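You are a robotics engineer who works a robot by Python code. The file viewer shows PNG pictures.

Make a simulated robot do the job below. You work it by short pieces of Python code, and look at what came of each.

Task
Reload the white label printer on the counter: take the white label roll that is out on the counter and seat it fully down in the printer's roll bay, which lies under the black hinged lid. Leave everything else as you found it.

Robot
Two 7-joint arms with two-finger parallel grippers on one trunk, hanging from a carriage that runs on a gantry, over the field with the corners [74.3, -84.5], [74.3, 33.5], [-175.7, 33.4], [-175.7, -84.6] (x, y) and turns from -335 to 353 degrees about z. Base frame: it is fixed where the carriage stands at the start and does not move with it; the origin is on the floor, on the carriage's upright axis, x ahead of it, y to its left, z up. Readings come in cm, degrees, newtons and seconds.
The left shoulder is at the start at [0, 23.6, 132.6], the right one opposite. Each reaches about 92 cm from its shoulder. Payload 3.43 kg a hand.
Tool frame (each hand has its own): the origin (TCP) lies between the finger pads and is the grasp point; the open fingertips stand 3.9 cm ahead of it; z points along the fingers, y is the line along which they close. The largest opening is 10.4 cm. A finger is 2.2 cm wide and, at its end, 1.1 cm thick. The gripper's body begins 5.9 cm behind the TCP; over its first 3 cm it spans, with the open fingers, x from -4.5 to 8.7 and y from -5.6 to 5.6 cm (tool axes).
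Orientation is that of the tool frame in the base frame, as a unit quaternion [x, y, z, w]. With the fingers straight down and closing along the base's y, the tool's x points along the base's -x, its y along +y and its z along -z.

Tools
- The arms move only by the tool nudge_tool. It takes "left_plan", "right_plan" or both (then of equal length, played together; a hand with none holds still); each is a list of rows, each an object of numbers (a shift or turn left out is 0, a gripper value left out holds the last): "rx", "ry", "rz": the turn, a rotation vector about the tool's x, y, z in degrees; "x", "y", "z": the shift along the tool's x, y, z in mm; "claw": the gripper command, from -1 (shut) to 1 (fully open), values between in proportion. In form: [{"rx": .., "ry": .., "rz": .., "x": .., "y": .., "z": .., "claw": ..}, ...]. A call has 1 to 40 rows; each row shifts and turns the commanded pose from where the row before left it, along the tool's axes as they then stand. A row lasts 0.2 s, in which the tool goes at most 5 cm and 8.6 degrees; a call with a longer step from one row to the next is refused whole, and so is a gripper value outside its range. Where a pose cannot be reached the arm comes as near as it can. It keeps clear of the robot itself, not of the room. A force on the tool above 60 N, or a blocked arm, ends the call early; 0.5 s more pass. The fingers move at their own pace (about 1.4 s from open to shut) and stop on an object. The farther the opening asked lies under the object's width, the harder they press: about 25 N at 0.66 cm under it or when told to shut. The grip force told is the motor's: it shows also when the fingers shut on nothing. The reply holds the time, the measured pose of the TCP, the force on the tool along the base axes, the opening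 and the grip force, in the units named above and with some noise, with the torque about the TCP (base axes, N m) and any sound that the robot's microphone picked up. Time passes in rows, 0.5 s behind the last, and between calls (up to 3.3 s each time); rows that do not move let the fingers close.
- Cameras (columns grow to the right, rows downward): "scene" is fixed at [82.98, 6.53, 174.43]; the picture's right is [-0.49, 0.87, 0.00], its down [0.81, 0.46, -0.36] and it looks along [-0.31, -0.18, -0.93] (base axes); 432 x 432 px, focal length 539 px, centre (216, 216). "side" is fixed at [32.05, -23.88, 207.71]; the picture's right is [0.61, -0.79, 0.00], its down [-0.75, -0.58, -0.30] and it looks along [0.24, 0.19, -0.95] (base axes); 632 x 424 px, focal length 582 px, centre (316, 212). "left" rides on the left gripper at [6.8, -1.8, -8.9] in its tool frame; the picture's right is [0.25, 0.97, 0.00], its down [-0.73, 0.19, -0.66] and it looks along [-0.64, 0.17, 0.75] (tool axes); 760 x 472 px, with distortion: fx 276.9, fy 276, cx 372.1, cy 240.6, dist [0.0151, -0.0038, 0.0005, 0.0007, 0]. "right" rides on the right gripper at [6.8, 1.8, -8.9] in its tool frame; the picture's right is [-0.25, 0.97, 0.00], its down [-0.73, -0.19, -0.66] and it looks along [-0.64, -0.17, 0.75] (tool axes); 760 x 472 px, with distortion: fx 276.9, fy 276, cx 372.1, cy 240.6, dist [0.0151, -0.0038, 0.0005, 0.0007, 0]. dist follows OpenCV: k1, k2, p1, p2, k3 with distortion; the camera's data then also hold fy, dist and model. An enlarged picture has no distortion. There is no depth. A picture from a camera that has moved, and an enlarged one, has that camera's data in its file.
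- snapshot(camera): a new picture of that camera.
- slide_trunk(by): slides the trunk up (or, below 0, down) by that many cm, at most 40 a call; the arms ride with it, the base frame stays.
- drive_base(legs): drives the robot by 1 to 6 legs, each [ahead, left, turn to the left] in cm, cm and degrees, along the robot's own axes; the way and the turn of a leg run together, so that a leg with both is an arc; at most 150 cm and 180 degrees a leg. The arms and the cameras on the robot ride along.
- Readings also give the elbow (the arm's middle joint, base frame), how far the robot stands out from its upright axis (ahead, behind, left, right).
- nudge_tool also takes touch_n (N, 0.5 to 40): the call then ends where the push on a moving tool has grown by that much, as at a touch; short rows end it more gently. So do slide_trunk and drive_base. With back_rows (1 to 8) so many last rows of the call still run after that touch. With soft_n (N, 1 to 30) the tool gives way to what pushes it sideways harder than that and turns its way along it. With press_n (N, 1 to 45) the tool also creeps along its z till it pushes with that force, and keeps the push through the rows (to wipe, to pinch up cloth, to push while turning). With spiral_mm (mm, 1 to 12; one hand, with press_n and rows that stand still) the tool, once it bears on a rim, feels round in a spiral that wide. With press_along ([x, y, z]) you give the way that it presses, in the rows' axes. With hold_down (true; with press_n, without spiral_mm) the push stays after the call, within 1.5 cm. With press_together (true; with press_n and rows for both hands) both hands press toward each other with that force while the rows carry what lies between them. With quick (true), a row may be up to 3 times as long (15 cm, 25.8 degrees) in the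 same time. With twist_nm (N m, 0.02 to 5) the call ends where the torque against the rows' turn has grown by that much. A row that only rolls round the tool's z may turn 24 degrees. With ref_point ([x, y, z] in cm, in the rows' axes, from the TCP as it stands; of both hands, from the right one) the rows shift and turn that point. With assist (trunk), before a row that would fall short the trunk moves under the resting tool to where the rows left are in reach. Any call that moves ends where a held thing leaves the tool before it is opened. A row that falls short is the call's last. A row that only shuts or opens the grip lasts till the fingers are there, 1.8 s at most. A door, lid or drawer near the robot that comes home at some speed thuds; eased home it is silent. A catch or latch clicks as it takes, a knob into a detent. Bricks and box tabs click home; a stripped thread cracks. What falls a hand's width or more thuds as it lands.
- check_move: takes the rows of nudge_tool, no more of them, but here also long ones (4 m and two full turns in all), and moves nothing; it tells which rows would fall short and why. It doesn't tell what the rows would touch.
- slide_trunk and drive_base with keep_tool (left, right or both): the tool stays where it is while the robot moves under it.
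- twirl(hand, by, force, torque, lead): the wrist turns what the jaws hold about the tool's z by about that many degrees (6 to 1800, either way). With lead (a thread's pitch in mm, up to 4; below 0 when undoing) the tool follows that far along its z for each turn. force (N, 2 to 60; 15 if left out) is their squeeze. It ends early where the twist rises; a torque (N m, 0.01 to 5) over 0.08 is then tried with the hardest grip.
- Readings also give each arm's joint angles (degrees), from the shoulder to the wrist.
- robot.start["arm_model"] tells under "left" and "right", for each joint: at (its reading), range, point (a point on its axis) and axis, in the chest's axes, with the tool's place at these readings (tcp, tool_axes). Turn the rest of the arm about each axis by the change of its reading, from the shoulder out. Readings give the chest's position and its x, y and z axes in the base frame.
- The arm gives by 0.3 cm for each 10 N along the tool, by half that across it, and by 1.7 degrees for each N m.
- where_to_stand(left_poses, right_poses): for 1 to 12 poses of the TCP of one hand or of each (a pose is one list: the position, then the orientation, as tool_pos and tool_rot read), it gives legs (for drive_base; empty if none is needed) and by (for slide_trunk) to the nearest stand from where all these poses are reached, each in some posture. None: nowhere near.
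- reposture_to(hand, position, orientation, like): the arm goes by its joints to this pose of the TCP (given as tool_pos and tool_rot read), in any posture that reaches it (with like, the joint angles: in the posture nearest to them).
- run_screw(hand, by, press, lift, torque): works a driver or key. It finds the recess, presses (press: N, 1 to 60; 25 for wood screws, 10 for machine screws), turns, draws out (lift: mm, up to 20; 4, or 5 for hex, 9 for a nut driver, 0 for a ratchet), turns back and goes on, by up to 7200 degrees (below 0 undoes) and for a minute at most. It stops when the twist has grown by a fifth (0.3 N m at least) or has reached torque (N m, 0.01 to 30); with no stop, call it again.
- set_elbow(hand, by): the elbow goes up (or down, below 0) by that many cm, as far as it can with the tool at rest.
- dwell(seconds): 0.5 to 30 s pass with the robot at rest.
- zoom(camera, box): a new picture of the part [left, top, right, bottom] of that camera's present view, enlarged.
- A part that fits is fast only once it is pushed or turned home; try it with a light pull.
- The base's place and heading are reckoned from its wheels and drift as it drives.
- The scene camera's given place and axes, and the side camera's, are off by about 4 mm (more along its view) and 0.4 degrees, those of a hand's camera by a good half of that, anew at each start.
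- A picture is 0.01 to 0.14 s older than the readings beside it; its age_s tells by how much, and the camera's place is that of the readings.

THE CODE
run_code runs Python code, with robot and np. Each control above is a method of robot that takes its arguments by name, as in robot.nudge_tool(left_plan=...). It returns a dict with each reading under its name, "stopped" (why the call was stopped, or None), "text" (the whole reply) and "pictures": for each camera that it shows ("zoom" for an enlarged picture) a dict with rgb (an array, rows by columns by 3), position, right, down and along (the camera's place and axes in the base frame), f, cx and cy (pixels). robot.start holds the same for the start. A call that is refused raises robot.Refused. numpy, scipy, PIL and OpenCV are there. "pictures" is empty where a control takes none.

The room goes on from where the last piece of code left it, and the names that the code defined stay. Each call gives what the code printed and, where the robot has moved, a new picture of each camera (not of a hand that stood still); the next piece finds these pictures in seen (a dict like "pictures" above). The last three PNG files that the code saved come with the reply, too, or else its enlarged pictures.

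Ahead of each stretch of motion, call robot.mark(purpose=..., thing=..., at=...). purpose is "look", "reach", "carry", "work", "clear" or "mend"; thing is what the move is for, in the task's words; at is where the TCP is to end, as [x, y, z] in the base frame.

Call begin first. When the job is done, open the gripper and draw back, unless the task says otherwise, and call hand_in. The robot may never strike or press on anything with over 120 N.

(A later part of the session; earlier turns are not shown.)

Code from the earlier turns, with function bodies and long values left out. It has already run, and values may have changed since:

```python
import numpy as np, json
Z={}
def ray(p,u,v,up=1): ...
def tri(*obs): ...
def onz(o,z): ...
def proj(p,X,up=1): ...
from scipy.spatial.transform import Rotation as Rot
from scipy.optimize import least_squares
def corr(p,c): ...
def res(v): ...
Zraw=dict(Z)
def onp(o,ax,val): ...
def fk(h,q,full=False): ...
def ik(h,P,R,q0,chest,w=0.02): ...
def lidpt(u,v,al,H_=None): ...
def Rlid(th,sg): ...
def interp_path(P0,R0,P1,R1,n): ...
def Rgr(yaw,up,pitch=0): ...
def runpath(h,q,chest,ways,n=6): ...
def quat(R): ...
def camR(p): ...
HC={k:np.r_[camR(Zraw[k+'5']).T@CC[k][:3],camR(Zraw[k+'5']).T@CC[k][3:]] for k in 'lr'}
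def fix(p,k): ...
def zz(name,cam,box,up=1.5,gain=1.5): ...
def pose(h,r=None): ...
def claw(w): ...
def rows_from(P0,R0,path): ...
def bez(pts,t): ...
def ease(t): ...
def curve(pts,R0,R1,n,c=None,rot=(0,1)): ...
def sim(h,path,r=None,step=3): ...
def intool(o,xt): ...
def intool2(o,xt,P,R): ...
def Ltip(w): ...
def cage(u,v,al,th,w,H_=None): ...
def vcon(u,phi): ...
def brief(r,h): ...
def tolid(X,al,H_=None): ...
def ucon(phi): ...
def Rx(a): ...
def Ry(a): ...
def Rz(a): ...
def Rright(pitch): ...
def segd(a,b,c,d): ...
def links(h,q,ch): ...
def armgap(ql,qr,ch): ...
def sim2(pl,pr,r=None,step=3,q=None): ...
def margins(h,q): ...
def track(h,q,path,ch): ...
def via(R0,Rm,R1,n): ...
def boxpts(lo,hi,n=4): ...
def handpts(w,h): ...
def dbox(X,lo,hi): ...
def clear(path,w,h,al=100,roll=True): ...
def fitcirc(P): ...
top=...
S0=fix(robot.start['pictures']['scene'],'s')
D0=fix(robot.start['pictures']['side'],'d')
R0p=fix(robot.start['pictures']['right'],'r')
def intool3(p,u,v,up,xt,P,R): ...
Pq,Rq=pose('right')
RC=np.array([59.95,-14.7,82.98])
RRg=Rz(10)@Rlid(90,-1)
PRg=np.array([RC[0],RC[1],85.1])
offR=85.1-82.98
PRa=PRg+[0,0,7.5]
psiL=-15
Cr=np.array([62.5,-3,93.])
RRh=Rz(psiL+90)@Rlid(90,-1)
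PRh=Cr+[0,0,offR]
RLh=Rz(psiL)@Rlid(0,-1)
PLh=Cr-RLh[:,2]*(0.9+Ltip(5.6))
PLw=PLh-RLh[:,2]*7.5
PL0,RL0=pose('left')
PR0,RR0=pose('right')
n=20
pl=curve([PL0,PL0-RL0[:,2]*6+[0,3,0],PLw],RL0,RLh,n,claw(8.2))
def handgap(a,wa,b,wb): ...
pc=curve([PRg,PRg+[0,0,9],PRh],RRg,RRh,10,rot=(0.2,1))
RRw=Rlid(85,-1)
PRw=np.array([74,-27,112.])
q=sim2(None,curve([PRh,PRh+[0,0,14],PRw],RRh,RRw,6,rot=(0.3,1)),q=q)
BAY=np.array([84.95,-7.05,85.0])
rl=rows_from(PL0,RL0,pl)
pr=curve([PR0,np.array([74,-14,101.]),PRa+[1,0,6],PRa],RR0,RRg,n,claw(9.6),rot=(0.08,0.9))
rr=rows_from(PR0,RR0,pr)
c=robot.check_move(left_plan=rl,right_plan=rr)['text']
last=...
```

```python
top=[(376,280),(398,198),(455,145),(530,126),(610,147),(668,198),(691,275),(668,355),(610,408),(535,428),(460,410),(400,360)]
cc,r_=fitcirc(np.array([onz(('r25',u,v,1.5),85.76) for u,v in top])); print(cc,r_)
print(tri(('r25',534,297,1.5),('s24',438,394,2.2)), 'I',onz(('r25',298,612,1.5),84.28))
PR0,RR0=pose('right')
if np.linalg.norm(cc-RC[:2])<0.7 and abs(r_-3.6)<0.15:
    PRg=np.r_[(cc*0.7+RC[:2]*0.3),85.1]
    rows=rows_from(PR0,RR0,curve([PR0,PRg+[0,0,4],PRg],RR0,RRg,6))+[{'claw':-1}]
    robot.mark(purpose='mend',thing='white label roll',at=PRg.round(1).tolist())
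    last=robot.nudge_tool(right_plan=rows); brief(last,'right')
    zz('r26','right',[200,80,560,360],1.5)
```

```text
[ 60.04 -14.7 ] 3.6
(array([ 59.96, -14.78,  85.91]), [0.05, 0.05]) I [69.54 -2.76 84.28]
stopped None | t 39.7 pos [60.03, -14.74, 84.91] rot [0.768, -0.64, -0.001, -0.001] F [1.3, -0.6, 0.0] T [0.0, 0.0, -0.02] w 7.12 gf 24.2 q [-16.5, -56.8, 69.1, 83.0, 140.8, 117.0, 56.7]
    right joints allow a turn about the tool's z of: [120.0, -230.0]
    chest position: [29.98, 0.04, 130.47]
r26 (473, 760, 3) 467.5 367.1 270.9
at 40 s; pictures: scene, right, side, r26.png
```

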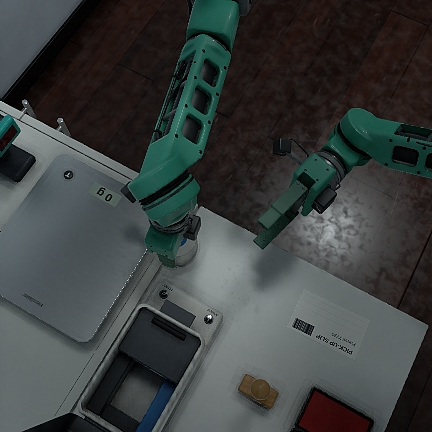

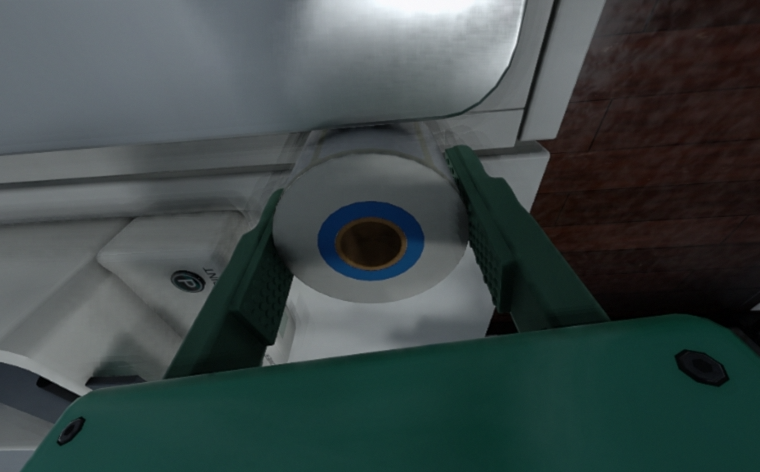

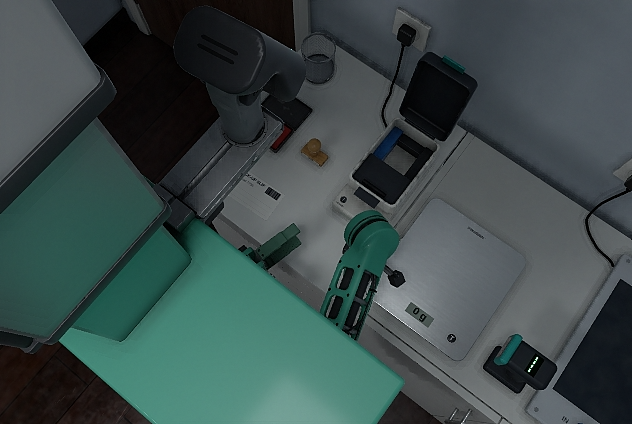

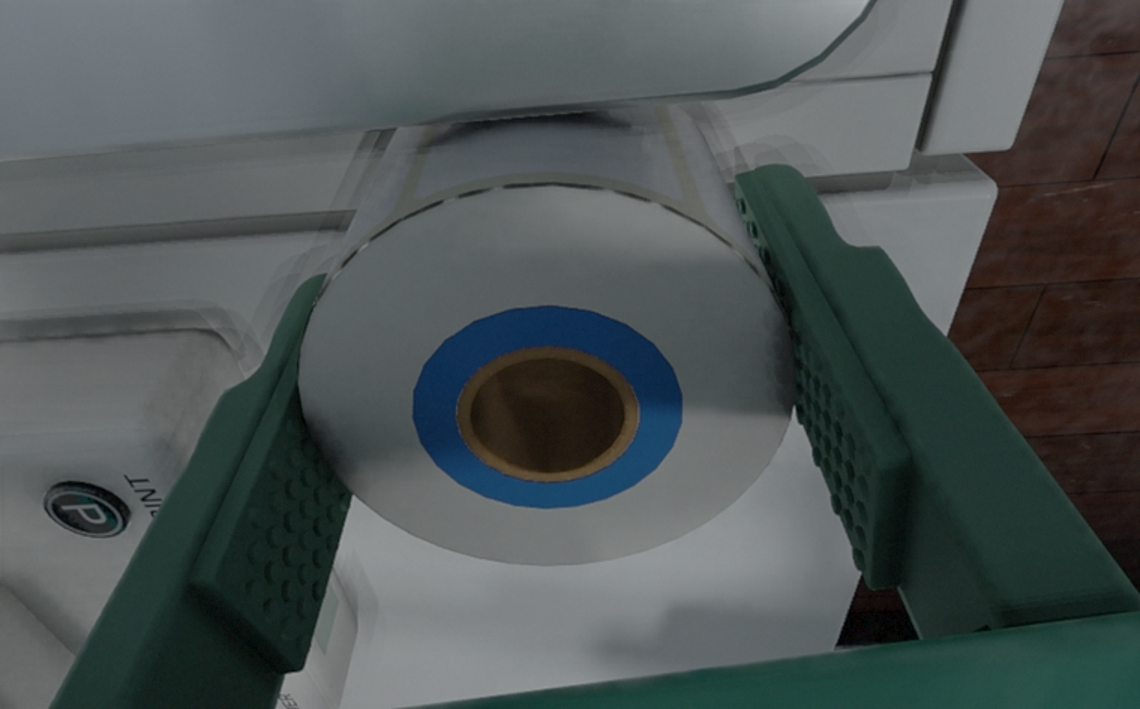

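```python
def blue(p,up=1):
    a=p['rgb'].astype(float); m=(a[...,2]>a[...,0]*1.8+8)&(a[...,2]>a[...,1]*1.25)
    import cv2
    nlab,lab,st,cen=cv2.connectedComponentsWithStats(m.astype(np.uint8)); k=1+np.argmax(st[1:,4]); 
    cnt=max(cv2.findContours((lab==k).astype(np.uint8),cv2.RETR_EXTERNAL,cv2.CHAIN_APPROX_NONE)[0],key=len)
    e=cv2.fitEllipse(cnt); return np.round(e[0],1),np.round(e[1],1),round(e[2])
print(blue(Z['r26']))
PR0,RR0=pose('right')
P1=PR0+[0.1,1.2,3.2]
robot.mark(purpose='carry',thing='white label roll',at=P1.round(1).tolist())
last=robot.nudge_tool(right_plan=rows_from(PR0,RR0,curve([PR0,PR0+[0,0.3,1.5],P1],RR0,RR0,4))); brief(last,'right')
zz('r27','right',[200,80,560,360],1.5); print(blue(Z['r27']))
```

```text
(array([364.7, 271.1]), array([133.6, 178.9]), 90)
stopped None | t 41.1 pos [60.1, -13.55, 88.25] rot [0.768, -0.64, 0.0, -0.001] F [-0.7, -0.4, -2.3] T [0.01, -0.04, 0.01] w 7.12 gf 24.5 q [-18.5, -54.4, 67.4, 87.7, 136.1, 125.1, 54.0]
    right joints allow a turn about the tool's z of: [120.0, -230.0]
    chest position: [29.85, -0.08, 130.8]
r27 (473, 760, 3) 467.5 367.1 270.9
(array([364.7, 271.2]), array([133.6, 178.9]), 90)
at 41 s; pictures: scene, right, side, r27.png
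```

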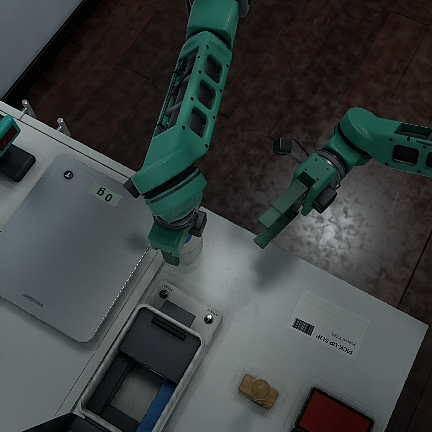

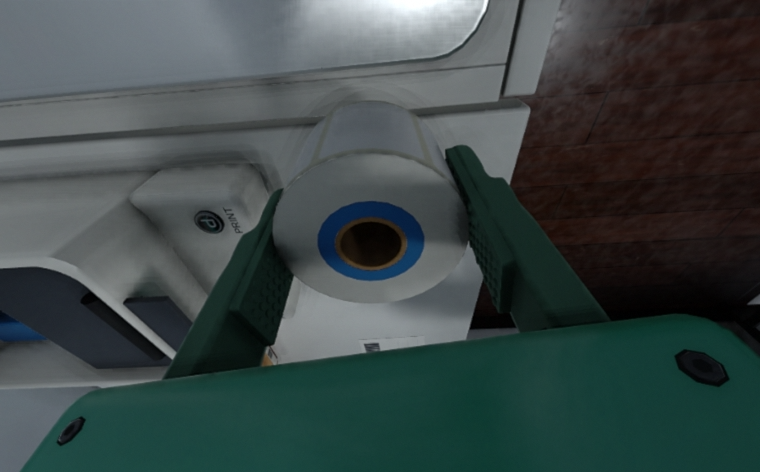

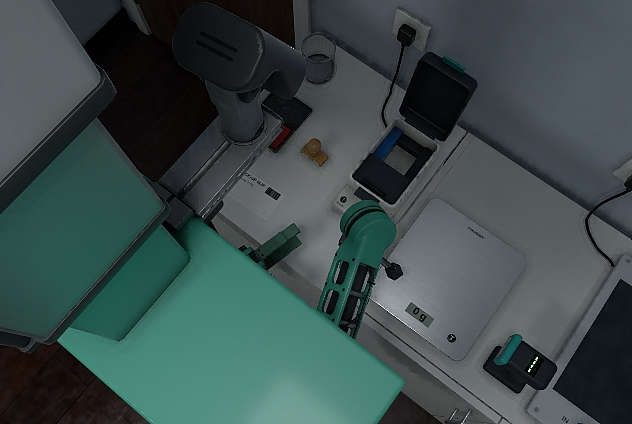

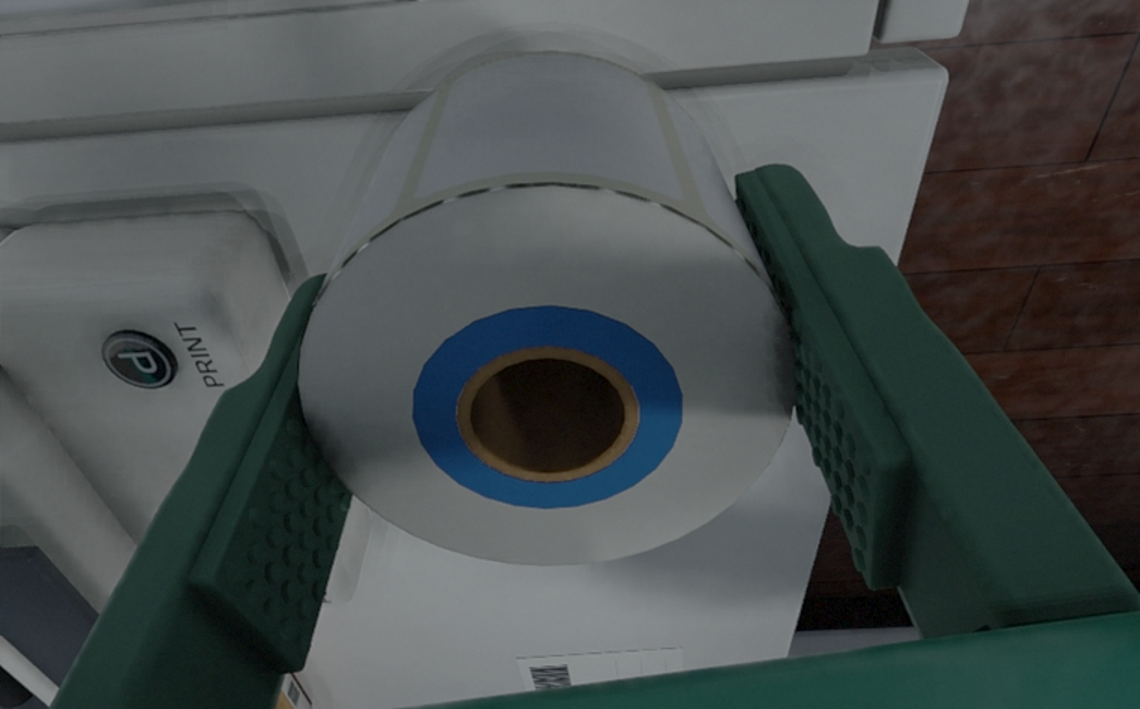

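```python
offR=1.95; PRh=Cr+[0,0,offR]
PR0,RR0=pose('right'); PL0,RL0=pose('left')
pc=curve([PR0,PR0+[0.5,2,5],PRh+[0,-4,0],PRh],RR0,RRh,12,rot=(0.0,0.95))
print(min(handgap((PL0,RL0),8.2,b,7.2) for b in pc),clear(pc,7.2,'right',roll=False))
rr=rows_from(PR0,RR0,pc)
c=robot.check_move(right_plan=rr)['text']; print(c)
if c.startswith('every row is in reach'):
    robot.mark(purpose='carry',thing='white label roll',at=PRh.round(1).tolist())
    last=robot.nudge_tool(right_plan=rr); brief(last,'right'); brief(last,'left')
    zz('r28','right',[200,80,560,360],1.5); print(blue(Z['r28']))
    zz('l28','left',[180,20,560,320],1.5)
```

```text
4.0067891046739765 {'counter': (5.66, 0), 'wall': (33.04, 11), 'body': (6.84, 1), 'nose': (1.95, 0), 'lip': (5.06, 3), 'stamp': (9.14, 11), 'scale': (4.05, 0), 'lid': (22.66, 11), 'tab': (26.12, 11)}
every row is in reach
stopped None | t 44.0 pos [62.49, -3.04, 94.84] rot [0.991, -0.134, 0.002, 0.001] F [-0.1, -0.3, -1.2] T [0.0, 0.01, 0.02] w 7.12 gf 24.7 q [-32.5, -44.4, 81.9, 69.5, 128.7, 136.1, -3.5]
    right joints allow a turn about the tool's z of: [190.0, -170.0]
    chest position: [29.89, -0.14, 131.0]
stopped None | t 44.0 pos [51.82, -0.38, 93.02] rot [0.431, -0.559, 0.561, -0.433] F [1.3, -0.1, 0.0] T [0.0, -0.01, -0.03] w 8.16 gf 0.0 q [-86.4, -67.4, 50.2, 89.1, 58.8, 86.7, -6.3]
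    right joints allow a turn about the tool's z of: [190.0, -170.0]
    chest position: [29.89, -0.14, 131.0]
r28 (473, 760, 3) 467.5 367.1 270.9
(array([364.7, 271.2]), array([133.6, 178.8]), 90)
l28 (473, 760, 3) 437.2 383.7 346.9
at 44 s; pictures: scene, right, side, r28.png, l28.png
```

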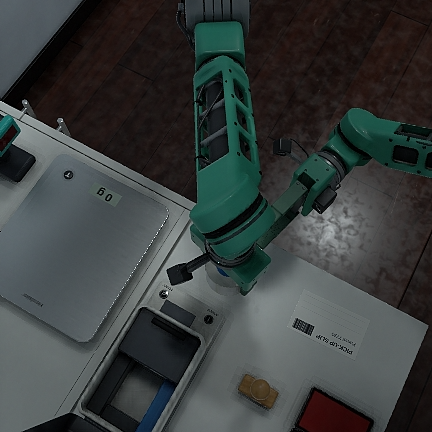

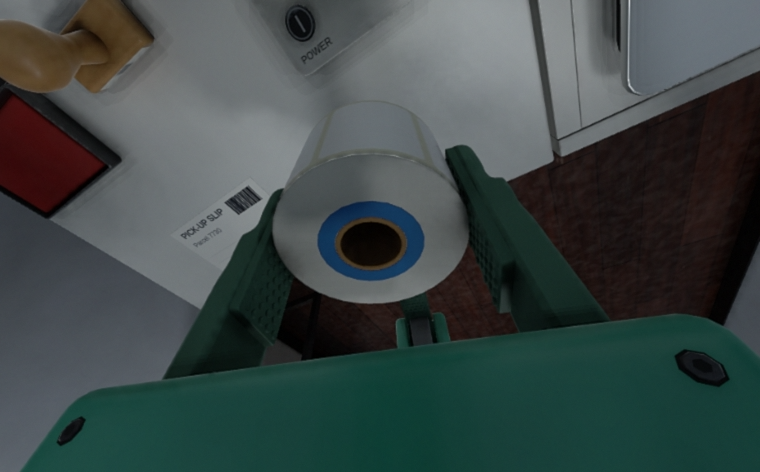

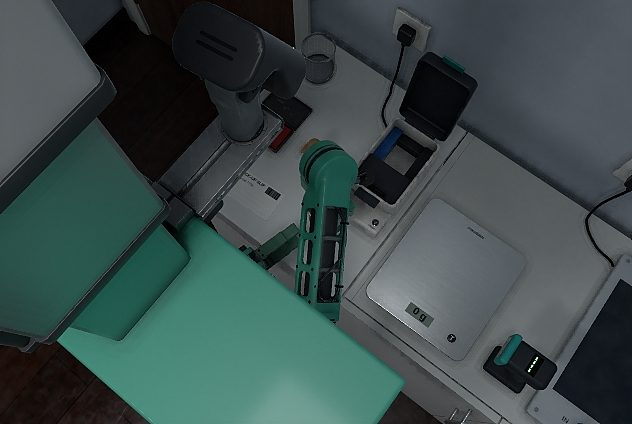

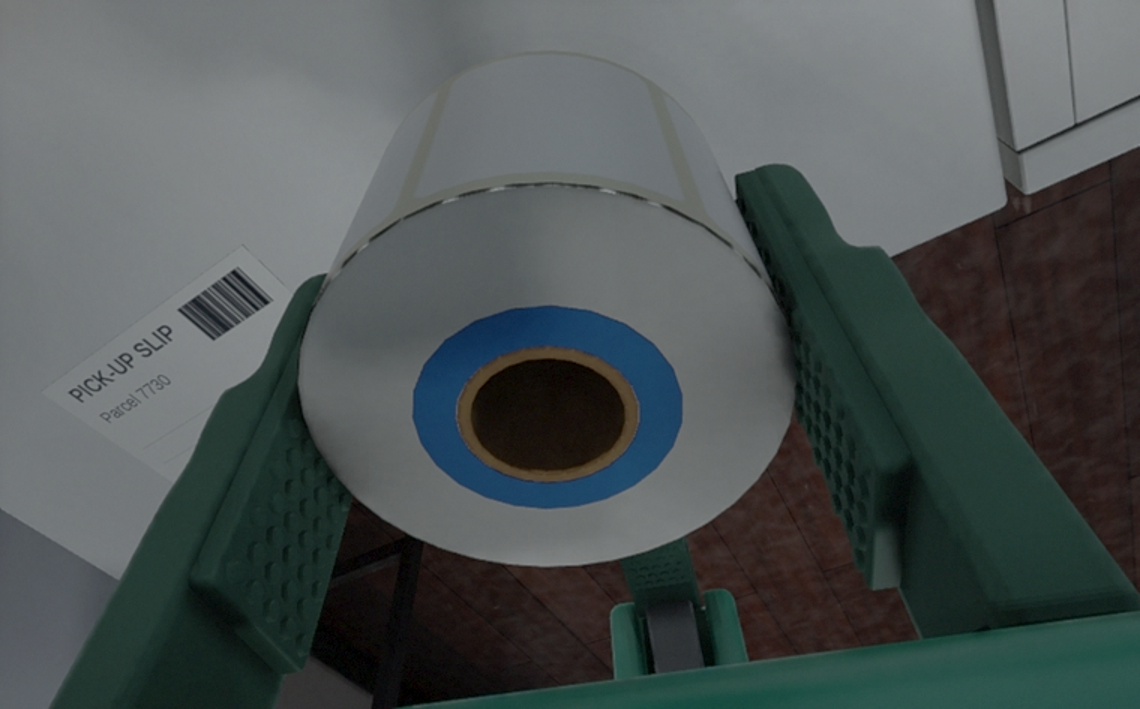

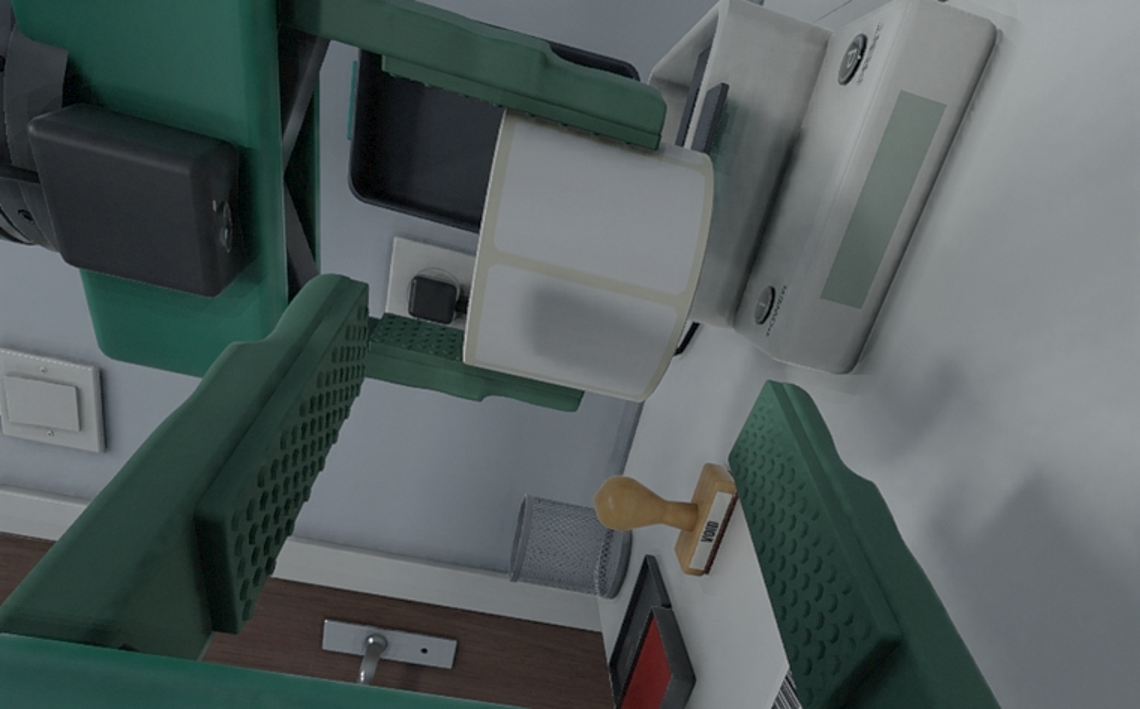

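```python
def circd(p,uv,up,C_,a,r):
    e1=np.cross(a,[1,0.3,0.2]); e1/=np.linalg.norm(e1); e2=np.cross(a,e1); t=np.linspace(0,2*np.pi,1441)[:,None]
    X=C_+r*(np.cos(t)*e1+np.sin(t)*e2); v=X-p['position']; z=v@p['along']
    U=np.c_[p['cx']+p['f']*(v@p['right'])/z,p['cy']+p['f']*(v@p['down'])/z]*up
    return [np.linalg.norm(U-np.array(q),axis=1).min() for q in uv]
def silh(p,uv,up,C_,a,r):
    out=[]
    for q in uv:
        c,d=ray(p,*q,up); n_=np.cross(d,a); n_/=np.linalg.norm(n_); out.append((abs((C_-c)@n_)-r)*40)
    return out
pL=Z['l28']; az=np.array([0,0,1.])
def f(x):
    return np.r_[circd(pL,[(503,115),(487,190),(473,270),(464,358)],1.5,x[:3]+az*x[3],az,3.6),circd(pL,[(713,180),(706,250),(690,305),(666,370),(645,399)],1.5,x[:3]-az*x[3],az,3.6),silh(pL,[(500,371),(600,392),(685,149)],1.5,x[:3],az,3.6)]
s=least_squares(f,np.r_[Cr,2.8],diff_step=1e-3); print(s.x.round(2),s.fun.round(1))
PL0,RL0=pose('left'); PR0,RR0=pose('right'); print('expected',PR0-[0,0,offR],'in left tool',(RL0.T@(s.x[:3]-PL0)).round(2),(RL0.T@(PR0-[0,0,offR]-PL0)).round(2))
print('I by left',onz(('l28',766,304,1.5),84.28),'P',onz(('l28',852,59,1.5),84.28), onp(('l28',766,304,1.5),0,69.45),onp(('l28',852,59,1.5),0,69.45))
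print(intool3(pL,368,284,1.5,1.0,PL0,RL0),intool3(pL,768,380,1.5,1.0,PL0,RL0),intool3(pL,364,390,1.5,-1.0,PL0,RL0),intool3(pL,728,460,1.5,-1.0,PL0,RL0),Ltip(8.16))
```

```text
[62.26 -3.08 92.91  2.91] [ 2.   4.6  4.8  6.8  1.   0.9  0.6  0.8  0.3  0.7 -1.5  0.1]
expected [62.49 -3.04 92.89] in left tool [-0.04  0.15 10.79] [-0.14  0.17 11.  ]
I by left [68.92 -2.86 84.28] P [ 69.14 -11.52  84.28] [69.45 -2.82 84.08] [ 69.45 -11.59  84.17]
[ 1.   -4.28  3.68] [1.   4.29 3.71] [-1.   -4.11  3.02] [-1.    4.14  3.36] 3.41632
at 44 s; pictures: none, as the robot has not moved
```

```python
Cn=np.array([62.38,-3.06,92.9])
PLh=Cn-RLh[:,2]*(1.15+Ltip(5.7))
rows=rows_from(PL0,RL0,curve([PL0,PLh],RL0,RLh,6))+[{'claw':-1}]
robot.mark(purpose='reach',thing='white label roll',at=PLh.round(1).tolist())
last=robot.nudge_tool(left_plan=rows); brief(last,'left'); brief(last,'right')
zz('r29','right',[200,80,560,360],1.5); print(blue(Z['r29']))
zz('l29','left',[180,20,560,320],1.5)
```

```text
stopped None | t 46.9 pos [58.43, -1.95, 92.82] rot [-0.431, 0.563, -0.56, 0.428] F [-0.2, 0.3, 0.9] T [-0.01, -0.05, 0.04] w 5.61 gf 24.3 q [-68.3, -60.7, 47.1, 89.2, 62.6, 64.0, 0.2]
    left joints allow a turn about the tool's z of: [170.0, -170.0]
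    chest position: [29.89, 0.01, 130.47]
stopped None | t 46.9 pos [62.51, -2.98, 94.99] rot [0.991, -0.135, 0.0, 0.0] F [-1.6, 1.9, 1.8] T [0.05, 0.23, -0.03] w 7.12 gf 24.2 q [-32.4, -47.0, 87.2, 66.1, 129.6, 135.1, -2.8]
    left joints allow a turn about the tool's z of: [170.0, -170.0]
    chest position: [29.89, 0.01, 130.47]
r29 (473, 760, 3) 467.5 367.1 270.9
(array([364.4, 270.9]), array([124.9, 166.6]), 90)
l29 (473, 760, 3) 437.2 383.7 346.9
at 47 s; pictures: scene, left, side, r29.png, l29.png
```

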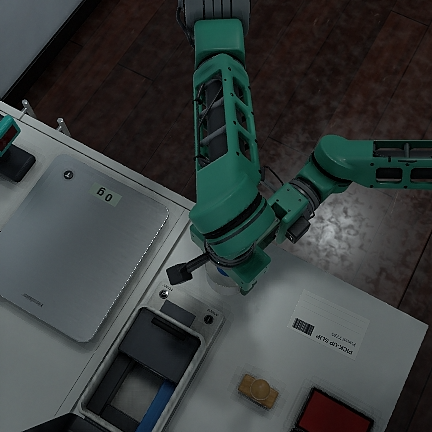

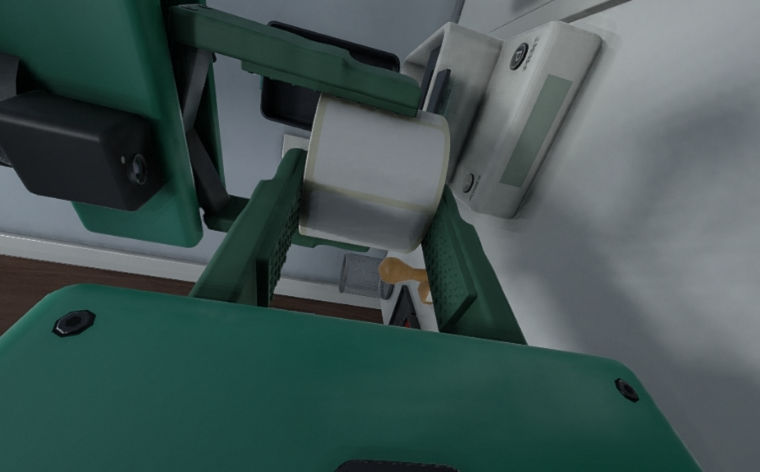

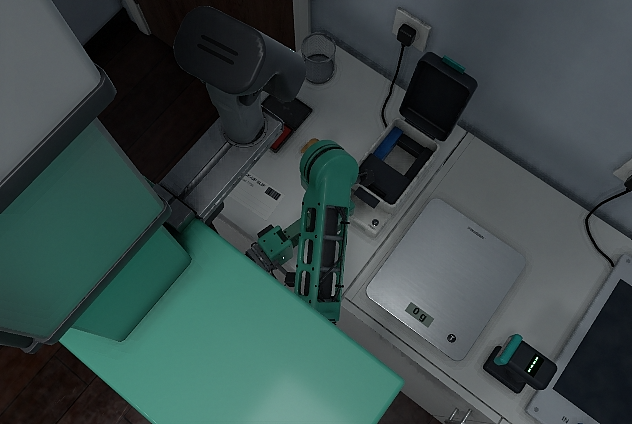

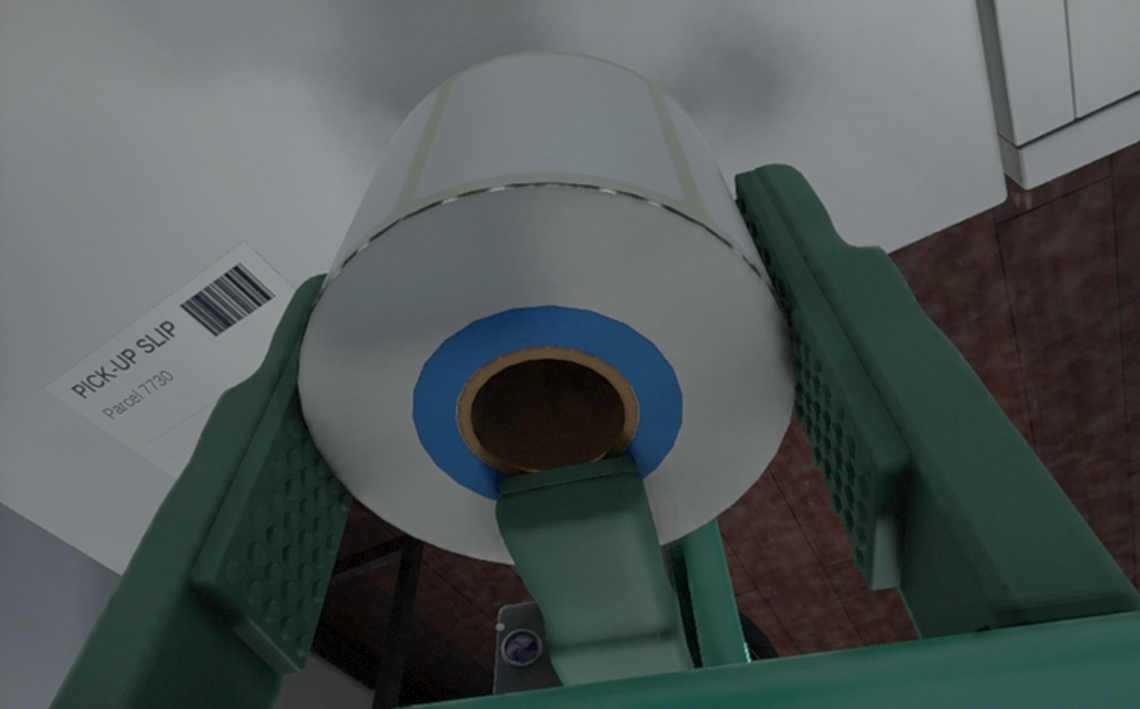

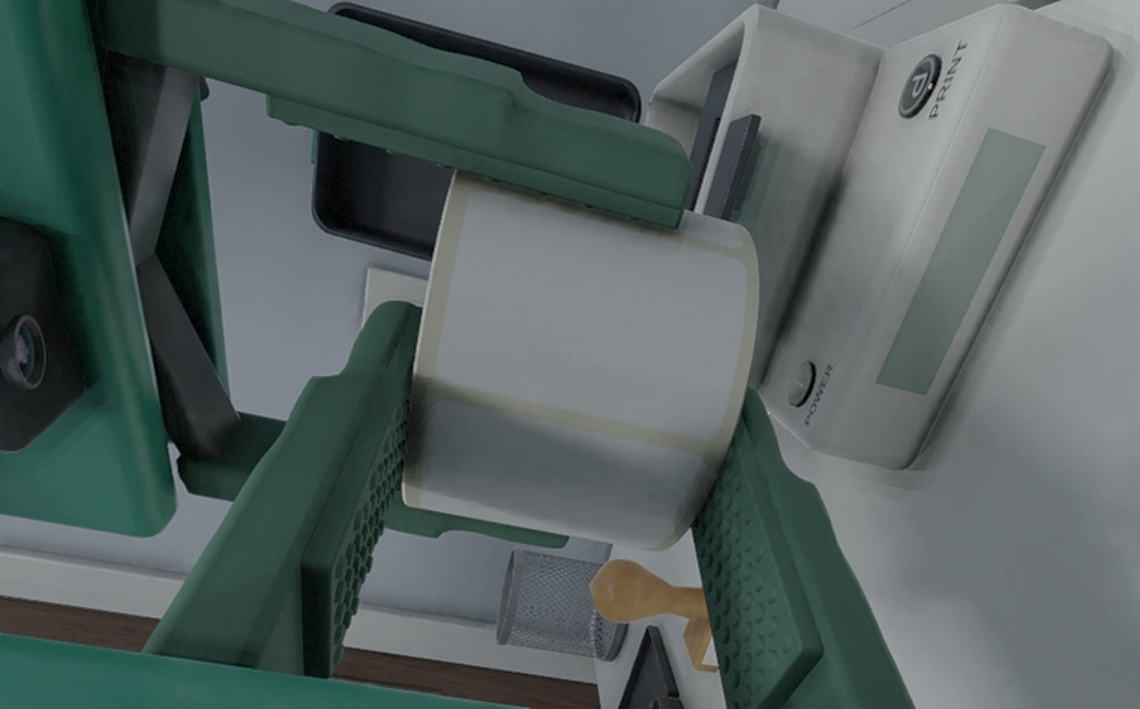

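```python
PR0,RR0=pose('right'); PL0,RL0=pose('left')
zt=PR0[2]-offR+2.8
cen=onz(('r29',548,416,1.5),zt); tp=[onz(('r29',500,481,1.5),zt+0.1),onz(('r29',632,455,1.5),zt+0.1)]
print('tip rel. axis in left tool',[(RL0.T@(t-cen)).round(2) for t in tp],'roll in left tool',(RL0.T@(cen-[0,0,2.8]-PL0)).round(2))
RRw=Rlid(78,-1); PRw=np.array([83,-27,105.])
pr=curve([PR0,PR0+[3,-0.8,11],np.array([74,-14,105.]),PRw],RR0,RRw,15,rot=(0.25,1))
sim2(None,pr)
rollpts=np.array([[cen[0]+3.6*np.cos(a),cen[1]+3.6*np.sin(a),cen[2]+dz] for a in np.linspace(0,6.28,40) for dz in (0,-1.4,-2.8,-4.2,-5.6)])
print([round(handgap((PL0,RL0),5.6,b,9.4),1) for b in pr],[round(np.linalg.norm((handpts(9.4,'right')@b[1].T+b[0])[:,None]-rollpts[None],axis=2).min(),1) for b in pr]); print(clear(pr,9.4,'right',roll=False))
rr=[{'claw':claw(9.4)}]+rows_from(PR0,RR0,pr)
c=robot.check_move(right_plan=rr)['text']; print(c)
```

```text
tip rel. axis in left tool [array([-1.1 , -0.09, -1.08]), array([ 1.07, -0.09, -1.05])] roll in left tool [-0.13 -0.24  4.1 ]
0 L 0 [-68. -61.  47.  89.  63.  64.   0.] R 0.0 [-32. -47.  90.  65. 128. 137.  -5.] gap 17.2
3 L 0 [-68. -61.  47.  89.  63.  64.   0.] R 0.0 [-28. -44.  95.  61. 121. 147. -16.] gap 22.3
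6 L 0 [-68. -61.  47.  89.  63.  64.   0.] R 0.0 [-19. -38.  93.  61. 119. 149.  -5.] gap 28.3
9 L 0 [-68. -61.  47.  89.  63.  64.   0.] R 0.0 [ -9. -27.  85.  61. 122. 147.  10.] gap 30.6
12 L 0 [-68. -61.  47.  89.  63.  64.   0.] R 0.0 [ -0. -14.  76.  59. 126. 141.  26.] gap 30.9
14 L 0 [-68. -61.  47.  89.  63.  64.   0.] R 0.0 [  4.  -7.  70.  56. 129. 138.  34.] gap 31.3
[np.float64(3.6), np.float64(3.7), np.float64(3.9), np.float64(4.4), np.float64(6.1), np.float64(8.5), np.float64(10.6), np.float64(12.7), np.float64(14.9), np.float64(17.3), np.float64(19.6), np.float64(22.0), np.float64(24.3), np.float64(26.2), np.float64(27.9)] [np.float64(1.0), np.float64(0.9), np.float64(0.7), np.float64(1.5), np.float64(3.0), np.float64(5.0), np.float64(7.5), np.float64(9.7), np.float64(11.8), np.float64(14.1), np.float64(16.3), np.float64(18.6), np.float64(20.8), np.float64(22.8), np.float64(24.6)]
{'counter': (12.53, 0), 'wall': (14.5, 14), 'body': (8.54, 0), 'nose': (8.65, 0), 'lip': (8.67, 0), 'stamp': (8.79, 0), 'scale': (13.26, 0), 'lid': (10.67, 11), 'tab': (15.07, 11)}
every row is in reach
at 47 s; pictures: scene, side
```

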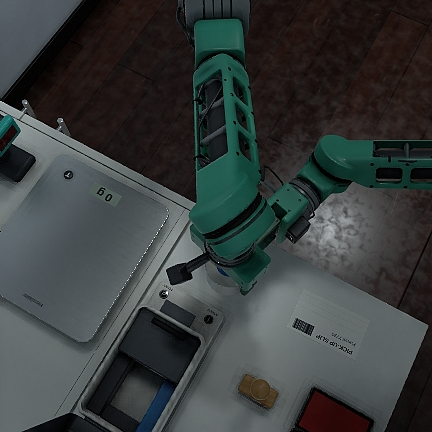

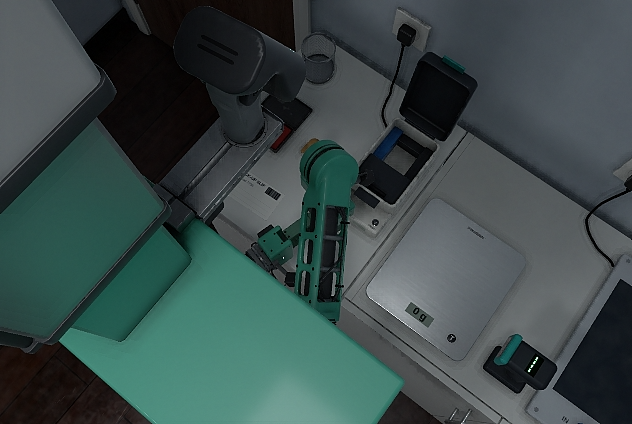

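```python
pr=curve([PR0,PR0+[1.5,-0.4,12],np.array([74,-12,105.]),PRw],RR0,RRw,15,rot=(0.25,1))
print([round(np.linalg.norm((handpts(9.4,'right')@b[1].T+b[0])[:,None]-rollpts[None],axis=2).min(),1) for b in pr[:6]])
rr=[{'claw':claw(9.4)}]+rows_from(PR0,RR0,pr)
c=robot.check_move(right_plan=rr)['text']; print(c)
if c.startswith('every row is in reach'):
    robot.mark(purpose='clear',thing='white label roll',at=PRw.round(1).tolist())
    last=robot.nudge_tool(right_plan=rr); brief(last,'right'); brief(last,'left')
    zz('l30','left',[180,20,560,320],1.5)
    zz('s30','scene',[165,215,275,325],2)
    zz('d30','side',[270,185,370,275],2)
```

```text
[np.float64(1.0), np.float64(0.9), np.float64(0.7), np.float64(1.8), np.float64(3.2), np.float64(5.0)]
every row is in reach
stopped None | t 51.4 pos [83.09, -26.96, 104.92] rot [0.704, -0.702, 0.073, -0.077] F [0.0, 0.9, 0.1] T [-0.01, 0.02, -0.04] w 9.37 gf 0.0 q [3.8, -5.3, 67.8, 57.5, 128.7, 138.1, 33.7]
    right joints allow a turn about the tool's z of: [160.0, -210.0]
    chest position: [29.89, 0.02, 130.47]
stopped None | t 51.4 pos [58.4, -1.93, 92.84] rot [-0.432, 0.563, -0.56, 0.428] F [-0.1, 0.1, -0.4] T [0.02, 0.08, 0.0] w 5.61 gf 23.4 q [-68.4, -60.8, 47.2, 89.3, 62.7, 64.0, 0.1]
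    right joints allow a turn about the tool's z of: [160.0, -210.0]
    chest position: [29.89, 0.02, 130.47]
l30 (473, 760, 3) 437.2 383.7 346.9
s30 (432, 432, 3) 2118.4 200.3 3.9
d30 (424, 632, 3) 2744.1 297.2 127.2
at 51 s; pictures: scene, right, side, l30.png, s30.png, d30.png
```

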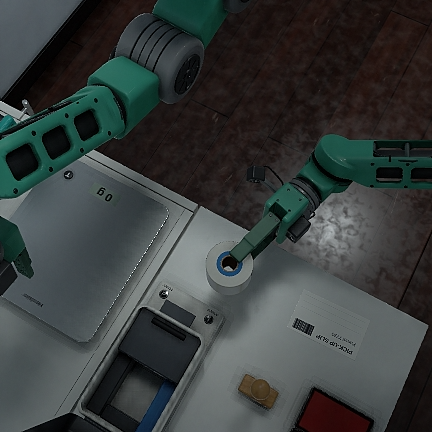

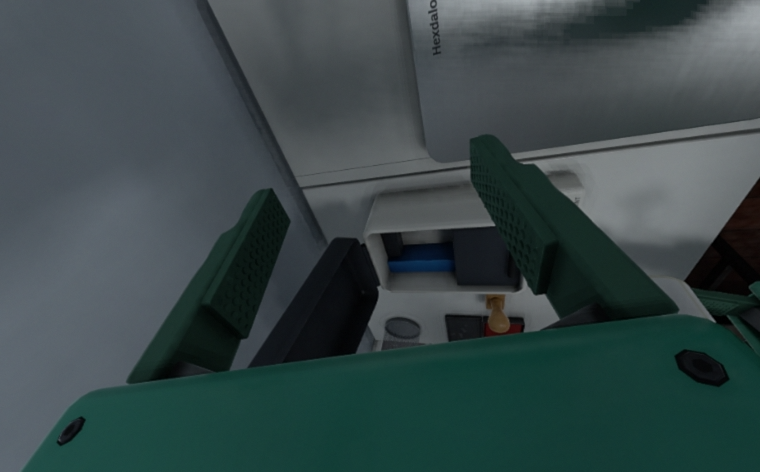

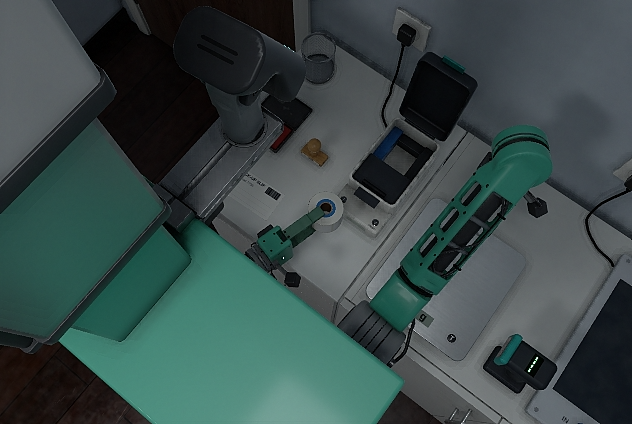

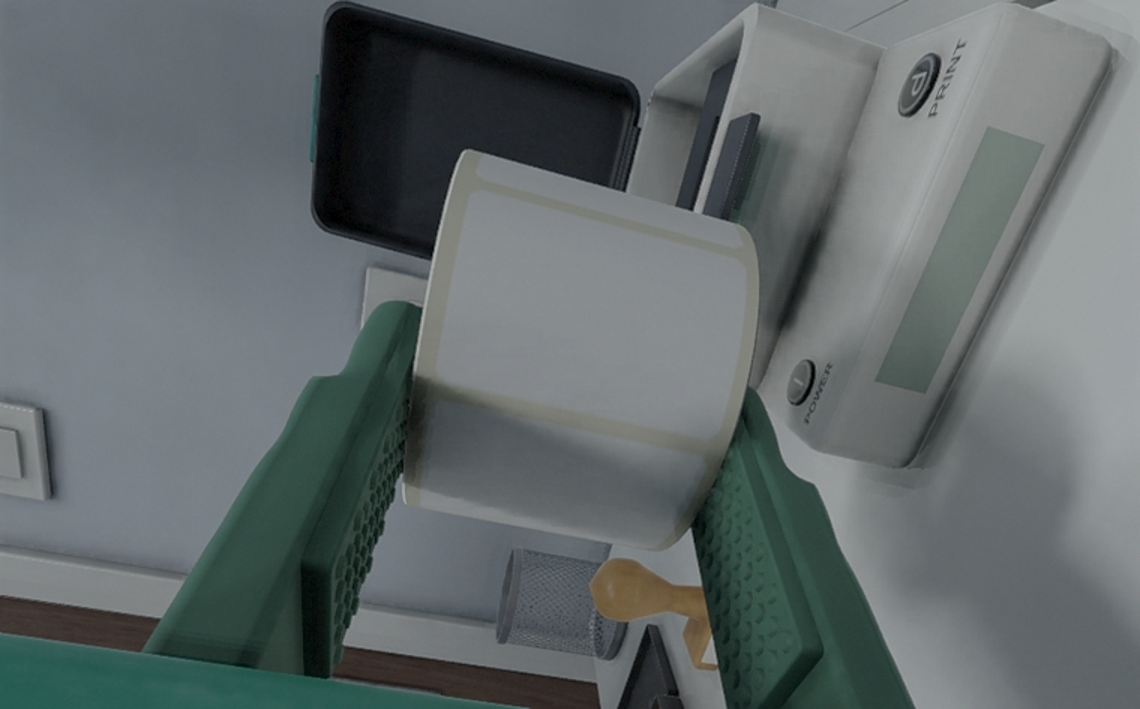

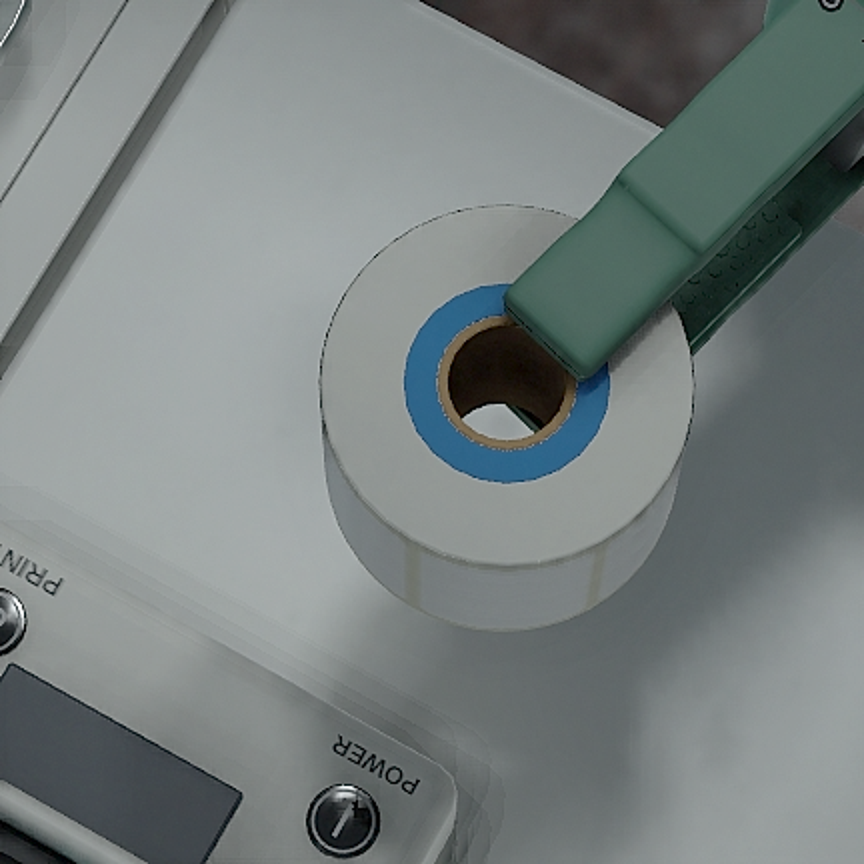

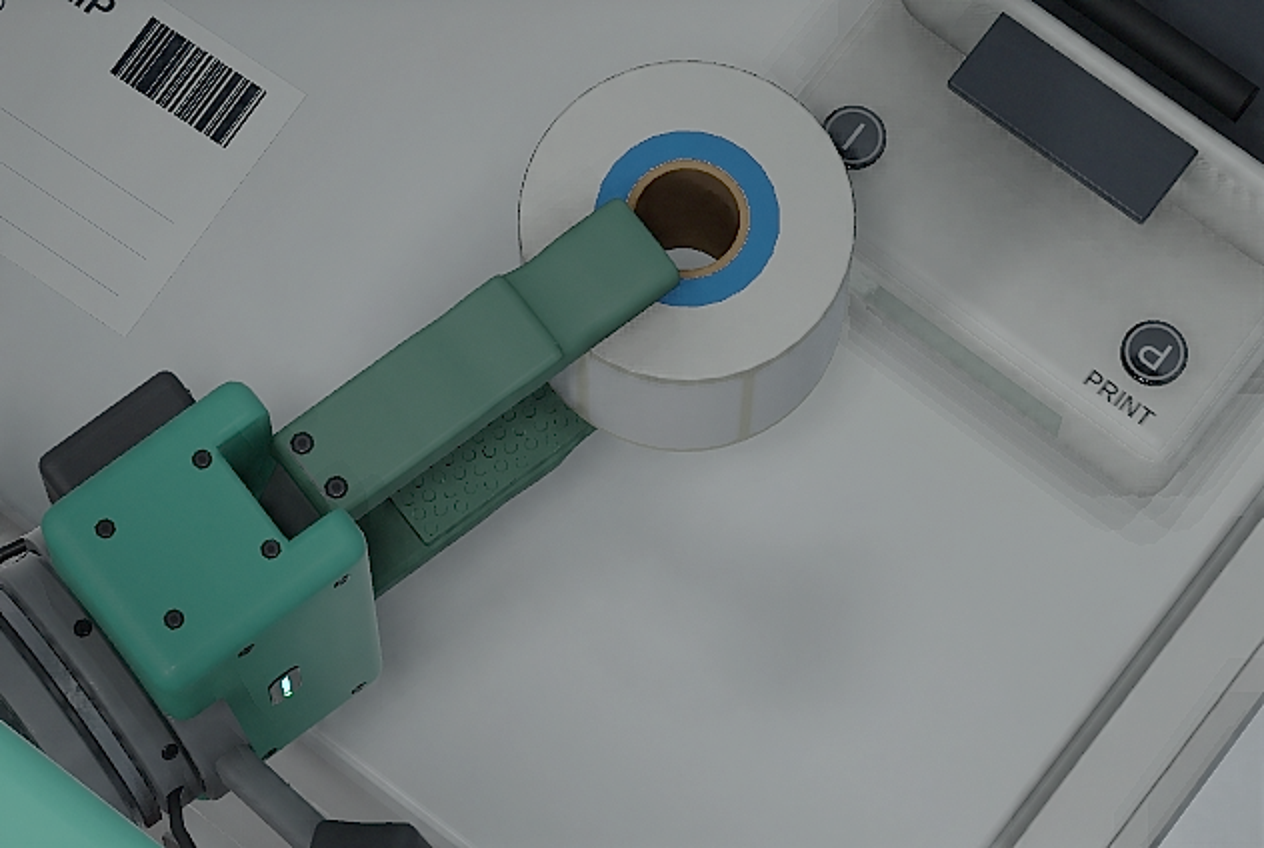

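```python
print(tri(('s30',507,383,2),('d30',688,218,2)))
PL0,RL0=pose('left'); rollL=np.array([0,0,4.03]); C0=PL0+RL0@rollL; print(C0)
def Rpl(th):
    t=np.radians(th); z=np.array([np.cos(t),0,-np.sin(t)]); y=np.array([0,-1.,0]); return np.c_[np.cross(y,z),y,z]
RLp=Rpl(73); Chov=np.array([84.95,-7.05,93.0])
cp=curve([C0,C0+[4,-1,7],Chov+[-1,0,8],Chov],RL0,RLp,22,rot=(0,0.9))
pp=[(c-R@rollL,R,None) for c,R,_ in cp]
print([c.round(0).tolist() for c,_,_ in cp[::2]])
sim2(pp,None,step=5); print(clear(pp,5.6,'left',roll=False))
rl=rows_from(PL0,RL0,pp)
Cs=Chov-[0,0,8.3]
c=robot.check_move(left_plan=rl+rows_from(pp[-1][0],RLp,curve([pp[-1][0],Cs-RLp@rollL],RLp,RLp,4)))['text']; print(c)
if c.startswith('every row is in reach'):
    robot.mark(purpose='carry',thing='white label roll',at=pp[-1][0].round(1).tolist())
    last=robot.nudge_tool(left_plan=rl); brief(last,'left'); brief(last,'right')
    zz('l31','left',[180,20,560,320],1.5,2)
    zz('r31','right',[330,170,520,320],1.5,2)
    zz('d31','side',[345,110,455,210],2,2)
```

```text
(array([62.24, -3.09, 95.75]), [0.0, 0.0])
[62.29057829 -2.980499   92.81257007]
[[63.0, -3.0, 93.0], [64.0, -3.0, 95.0], [66.0, -4.0, 96.0], [68.0, -4.0, 97.0], [71.0, -5.0, 98.0], [75.0, -5.0, 99.0], [78.0, -6.0, 98.0], [81.0, -6.0, 98.0], [83.0, -7.0, 97.0], [84.0, -7.0, 95.0], [85.0, -7.0, 94.0]]
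0 L 0.0 [-69. -60.  49.  89.  66.  66.  -2.] R 0 [  4.  -5.  68.  58. 129. 138.  34.] gap 29.9
5 L 0.0 [-65. -52.  58.  88.  86.  80. -13.] R 0 [  4.  -5.  68.  58. 129. 138.  34.] gap 21.6
10 L 0.0 [-53. -30.  66.  73. 104.  99. -20.] R 0 [  4.  -5.  68.  58. 129. 138.  34.] gap 15.9
15 L 0.0 [-39.  -2.  61.  52. 121. 113. -15.] R 0 [  4.  -5.  68.  58. 129. 138.  34.] gap 17.1
20 L 0.0 [-33.  12.  52.  43. 134. 113.  -6.] R 0 [  4.  -5.  68.  58. 129. 138.  34.] gap 19.9
21 L 0.0 [-33.  12.  51.  43. 134. 112.  -5.] R 0 [  4.  -5.  68.  58. 129. 138.  34.] gap 19.9
{'counter': (7.85, 0), 'wall': (13.81, 21), 'body': (4.87, 21), 'nose': (6.92, 0), 'lip': (7.0, 7), 'stamp': (12.26, 21), 'scale': (12.66, 21), 'lid': (4.44, 21), 'tab': (7.06, 20)}
every row is in reach
stopped None | t 56.2 pos [83.83, -7.1, 96.95] rot [0.989, 0.002, 0.15, -0.001] F [-0.9, -0.3, -1.5] T [0.02, 0.01, 0.01] w 5.61 gf 24.4 q [-32.6, 11.7, 50.2, 44.5, 134.1, 112.0, -5.1]
    left joints allow a turn about the tool's z of: [170.0, -180.0]
    chest position: [29.83, 0.07, 130.66]
stopped None | t 56.2 pos [83.05, -26.95, 104.9] rot [0.705, -0.701, 0.073, -0.077] F [0.5, -0.1, -0.2] T [-0.02, 0.01, -0.01] w 9.37 gf 0.1 q [3.8, -5.6, 68.0, 57.3, 129.0, 137.6, 34.0]
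    left joints allow a turn about the tool's z of: [170.0, -180.0]
    chest position: [29.83, 0.07, 130.66]
l31 (473, 760, 3) 437.2 383.7 346.9
r31 (473, 760, 3) 870.6 214.7 222.5
d31 (424, 632, 3) 2469.7 -40.2 432.5
at 56 s; pictures: scene, left, side, l31.png, r31.png, d31.png
```

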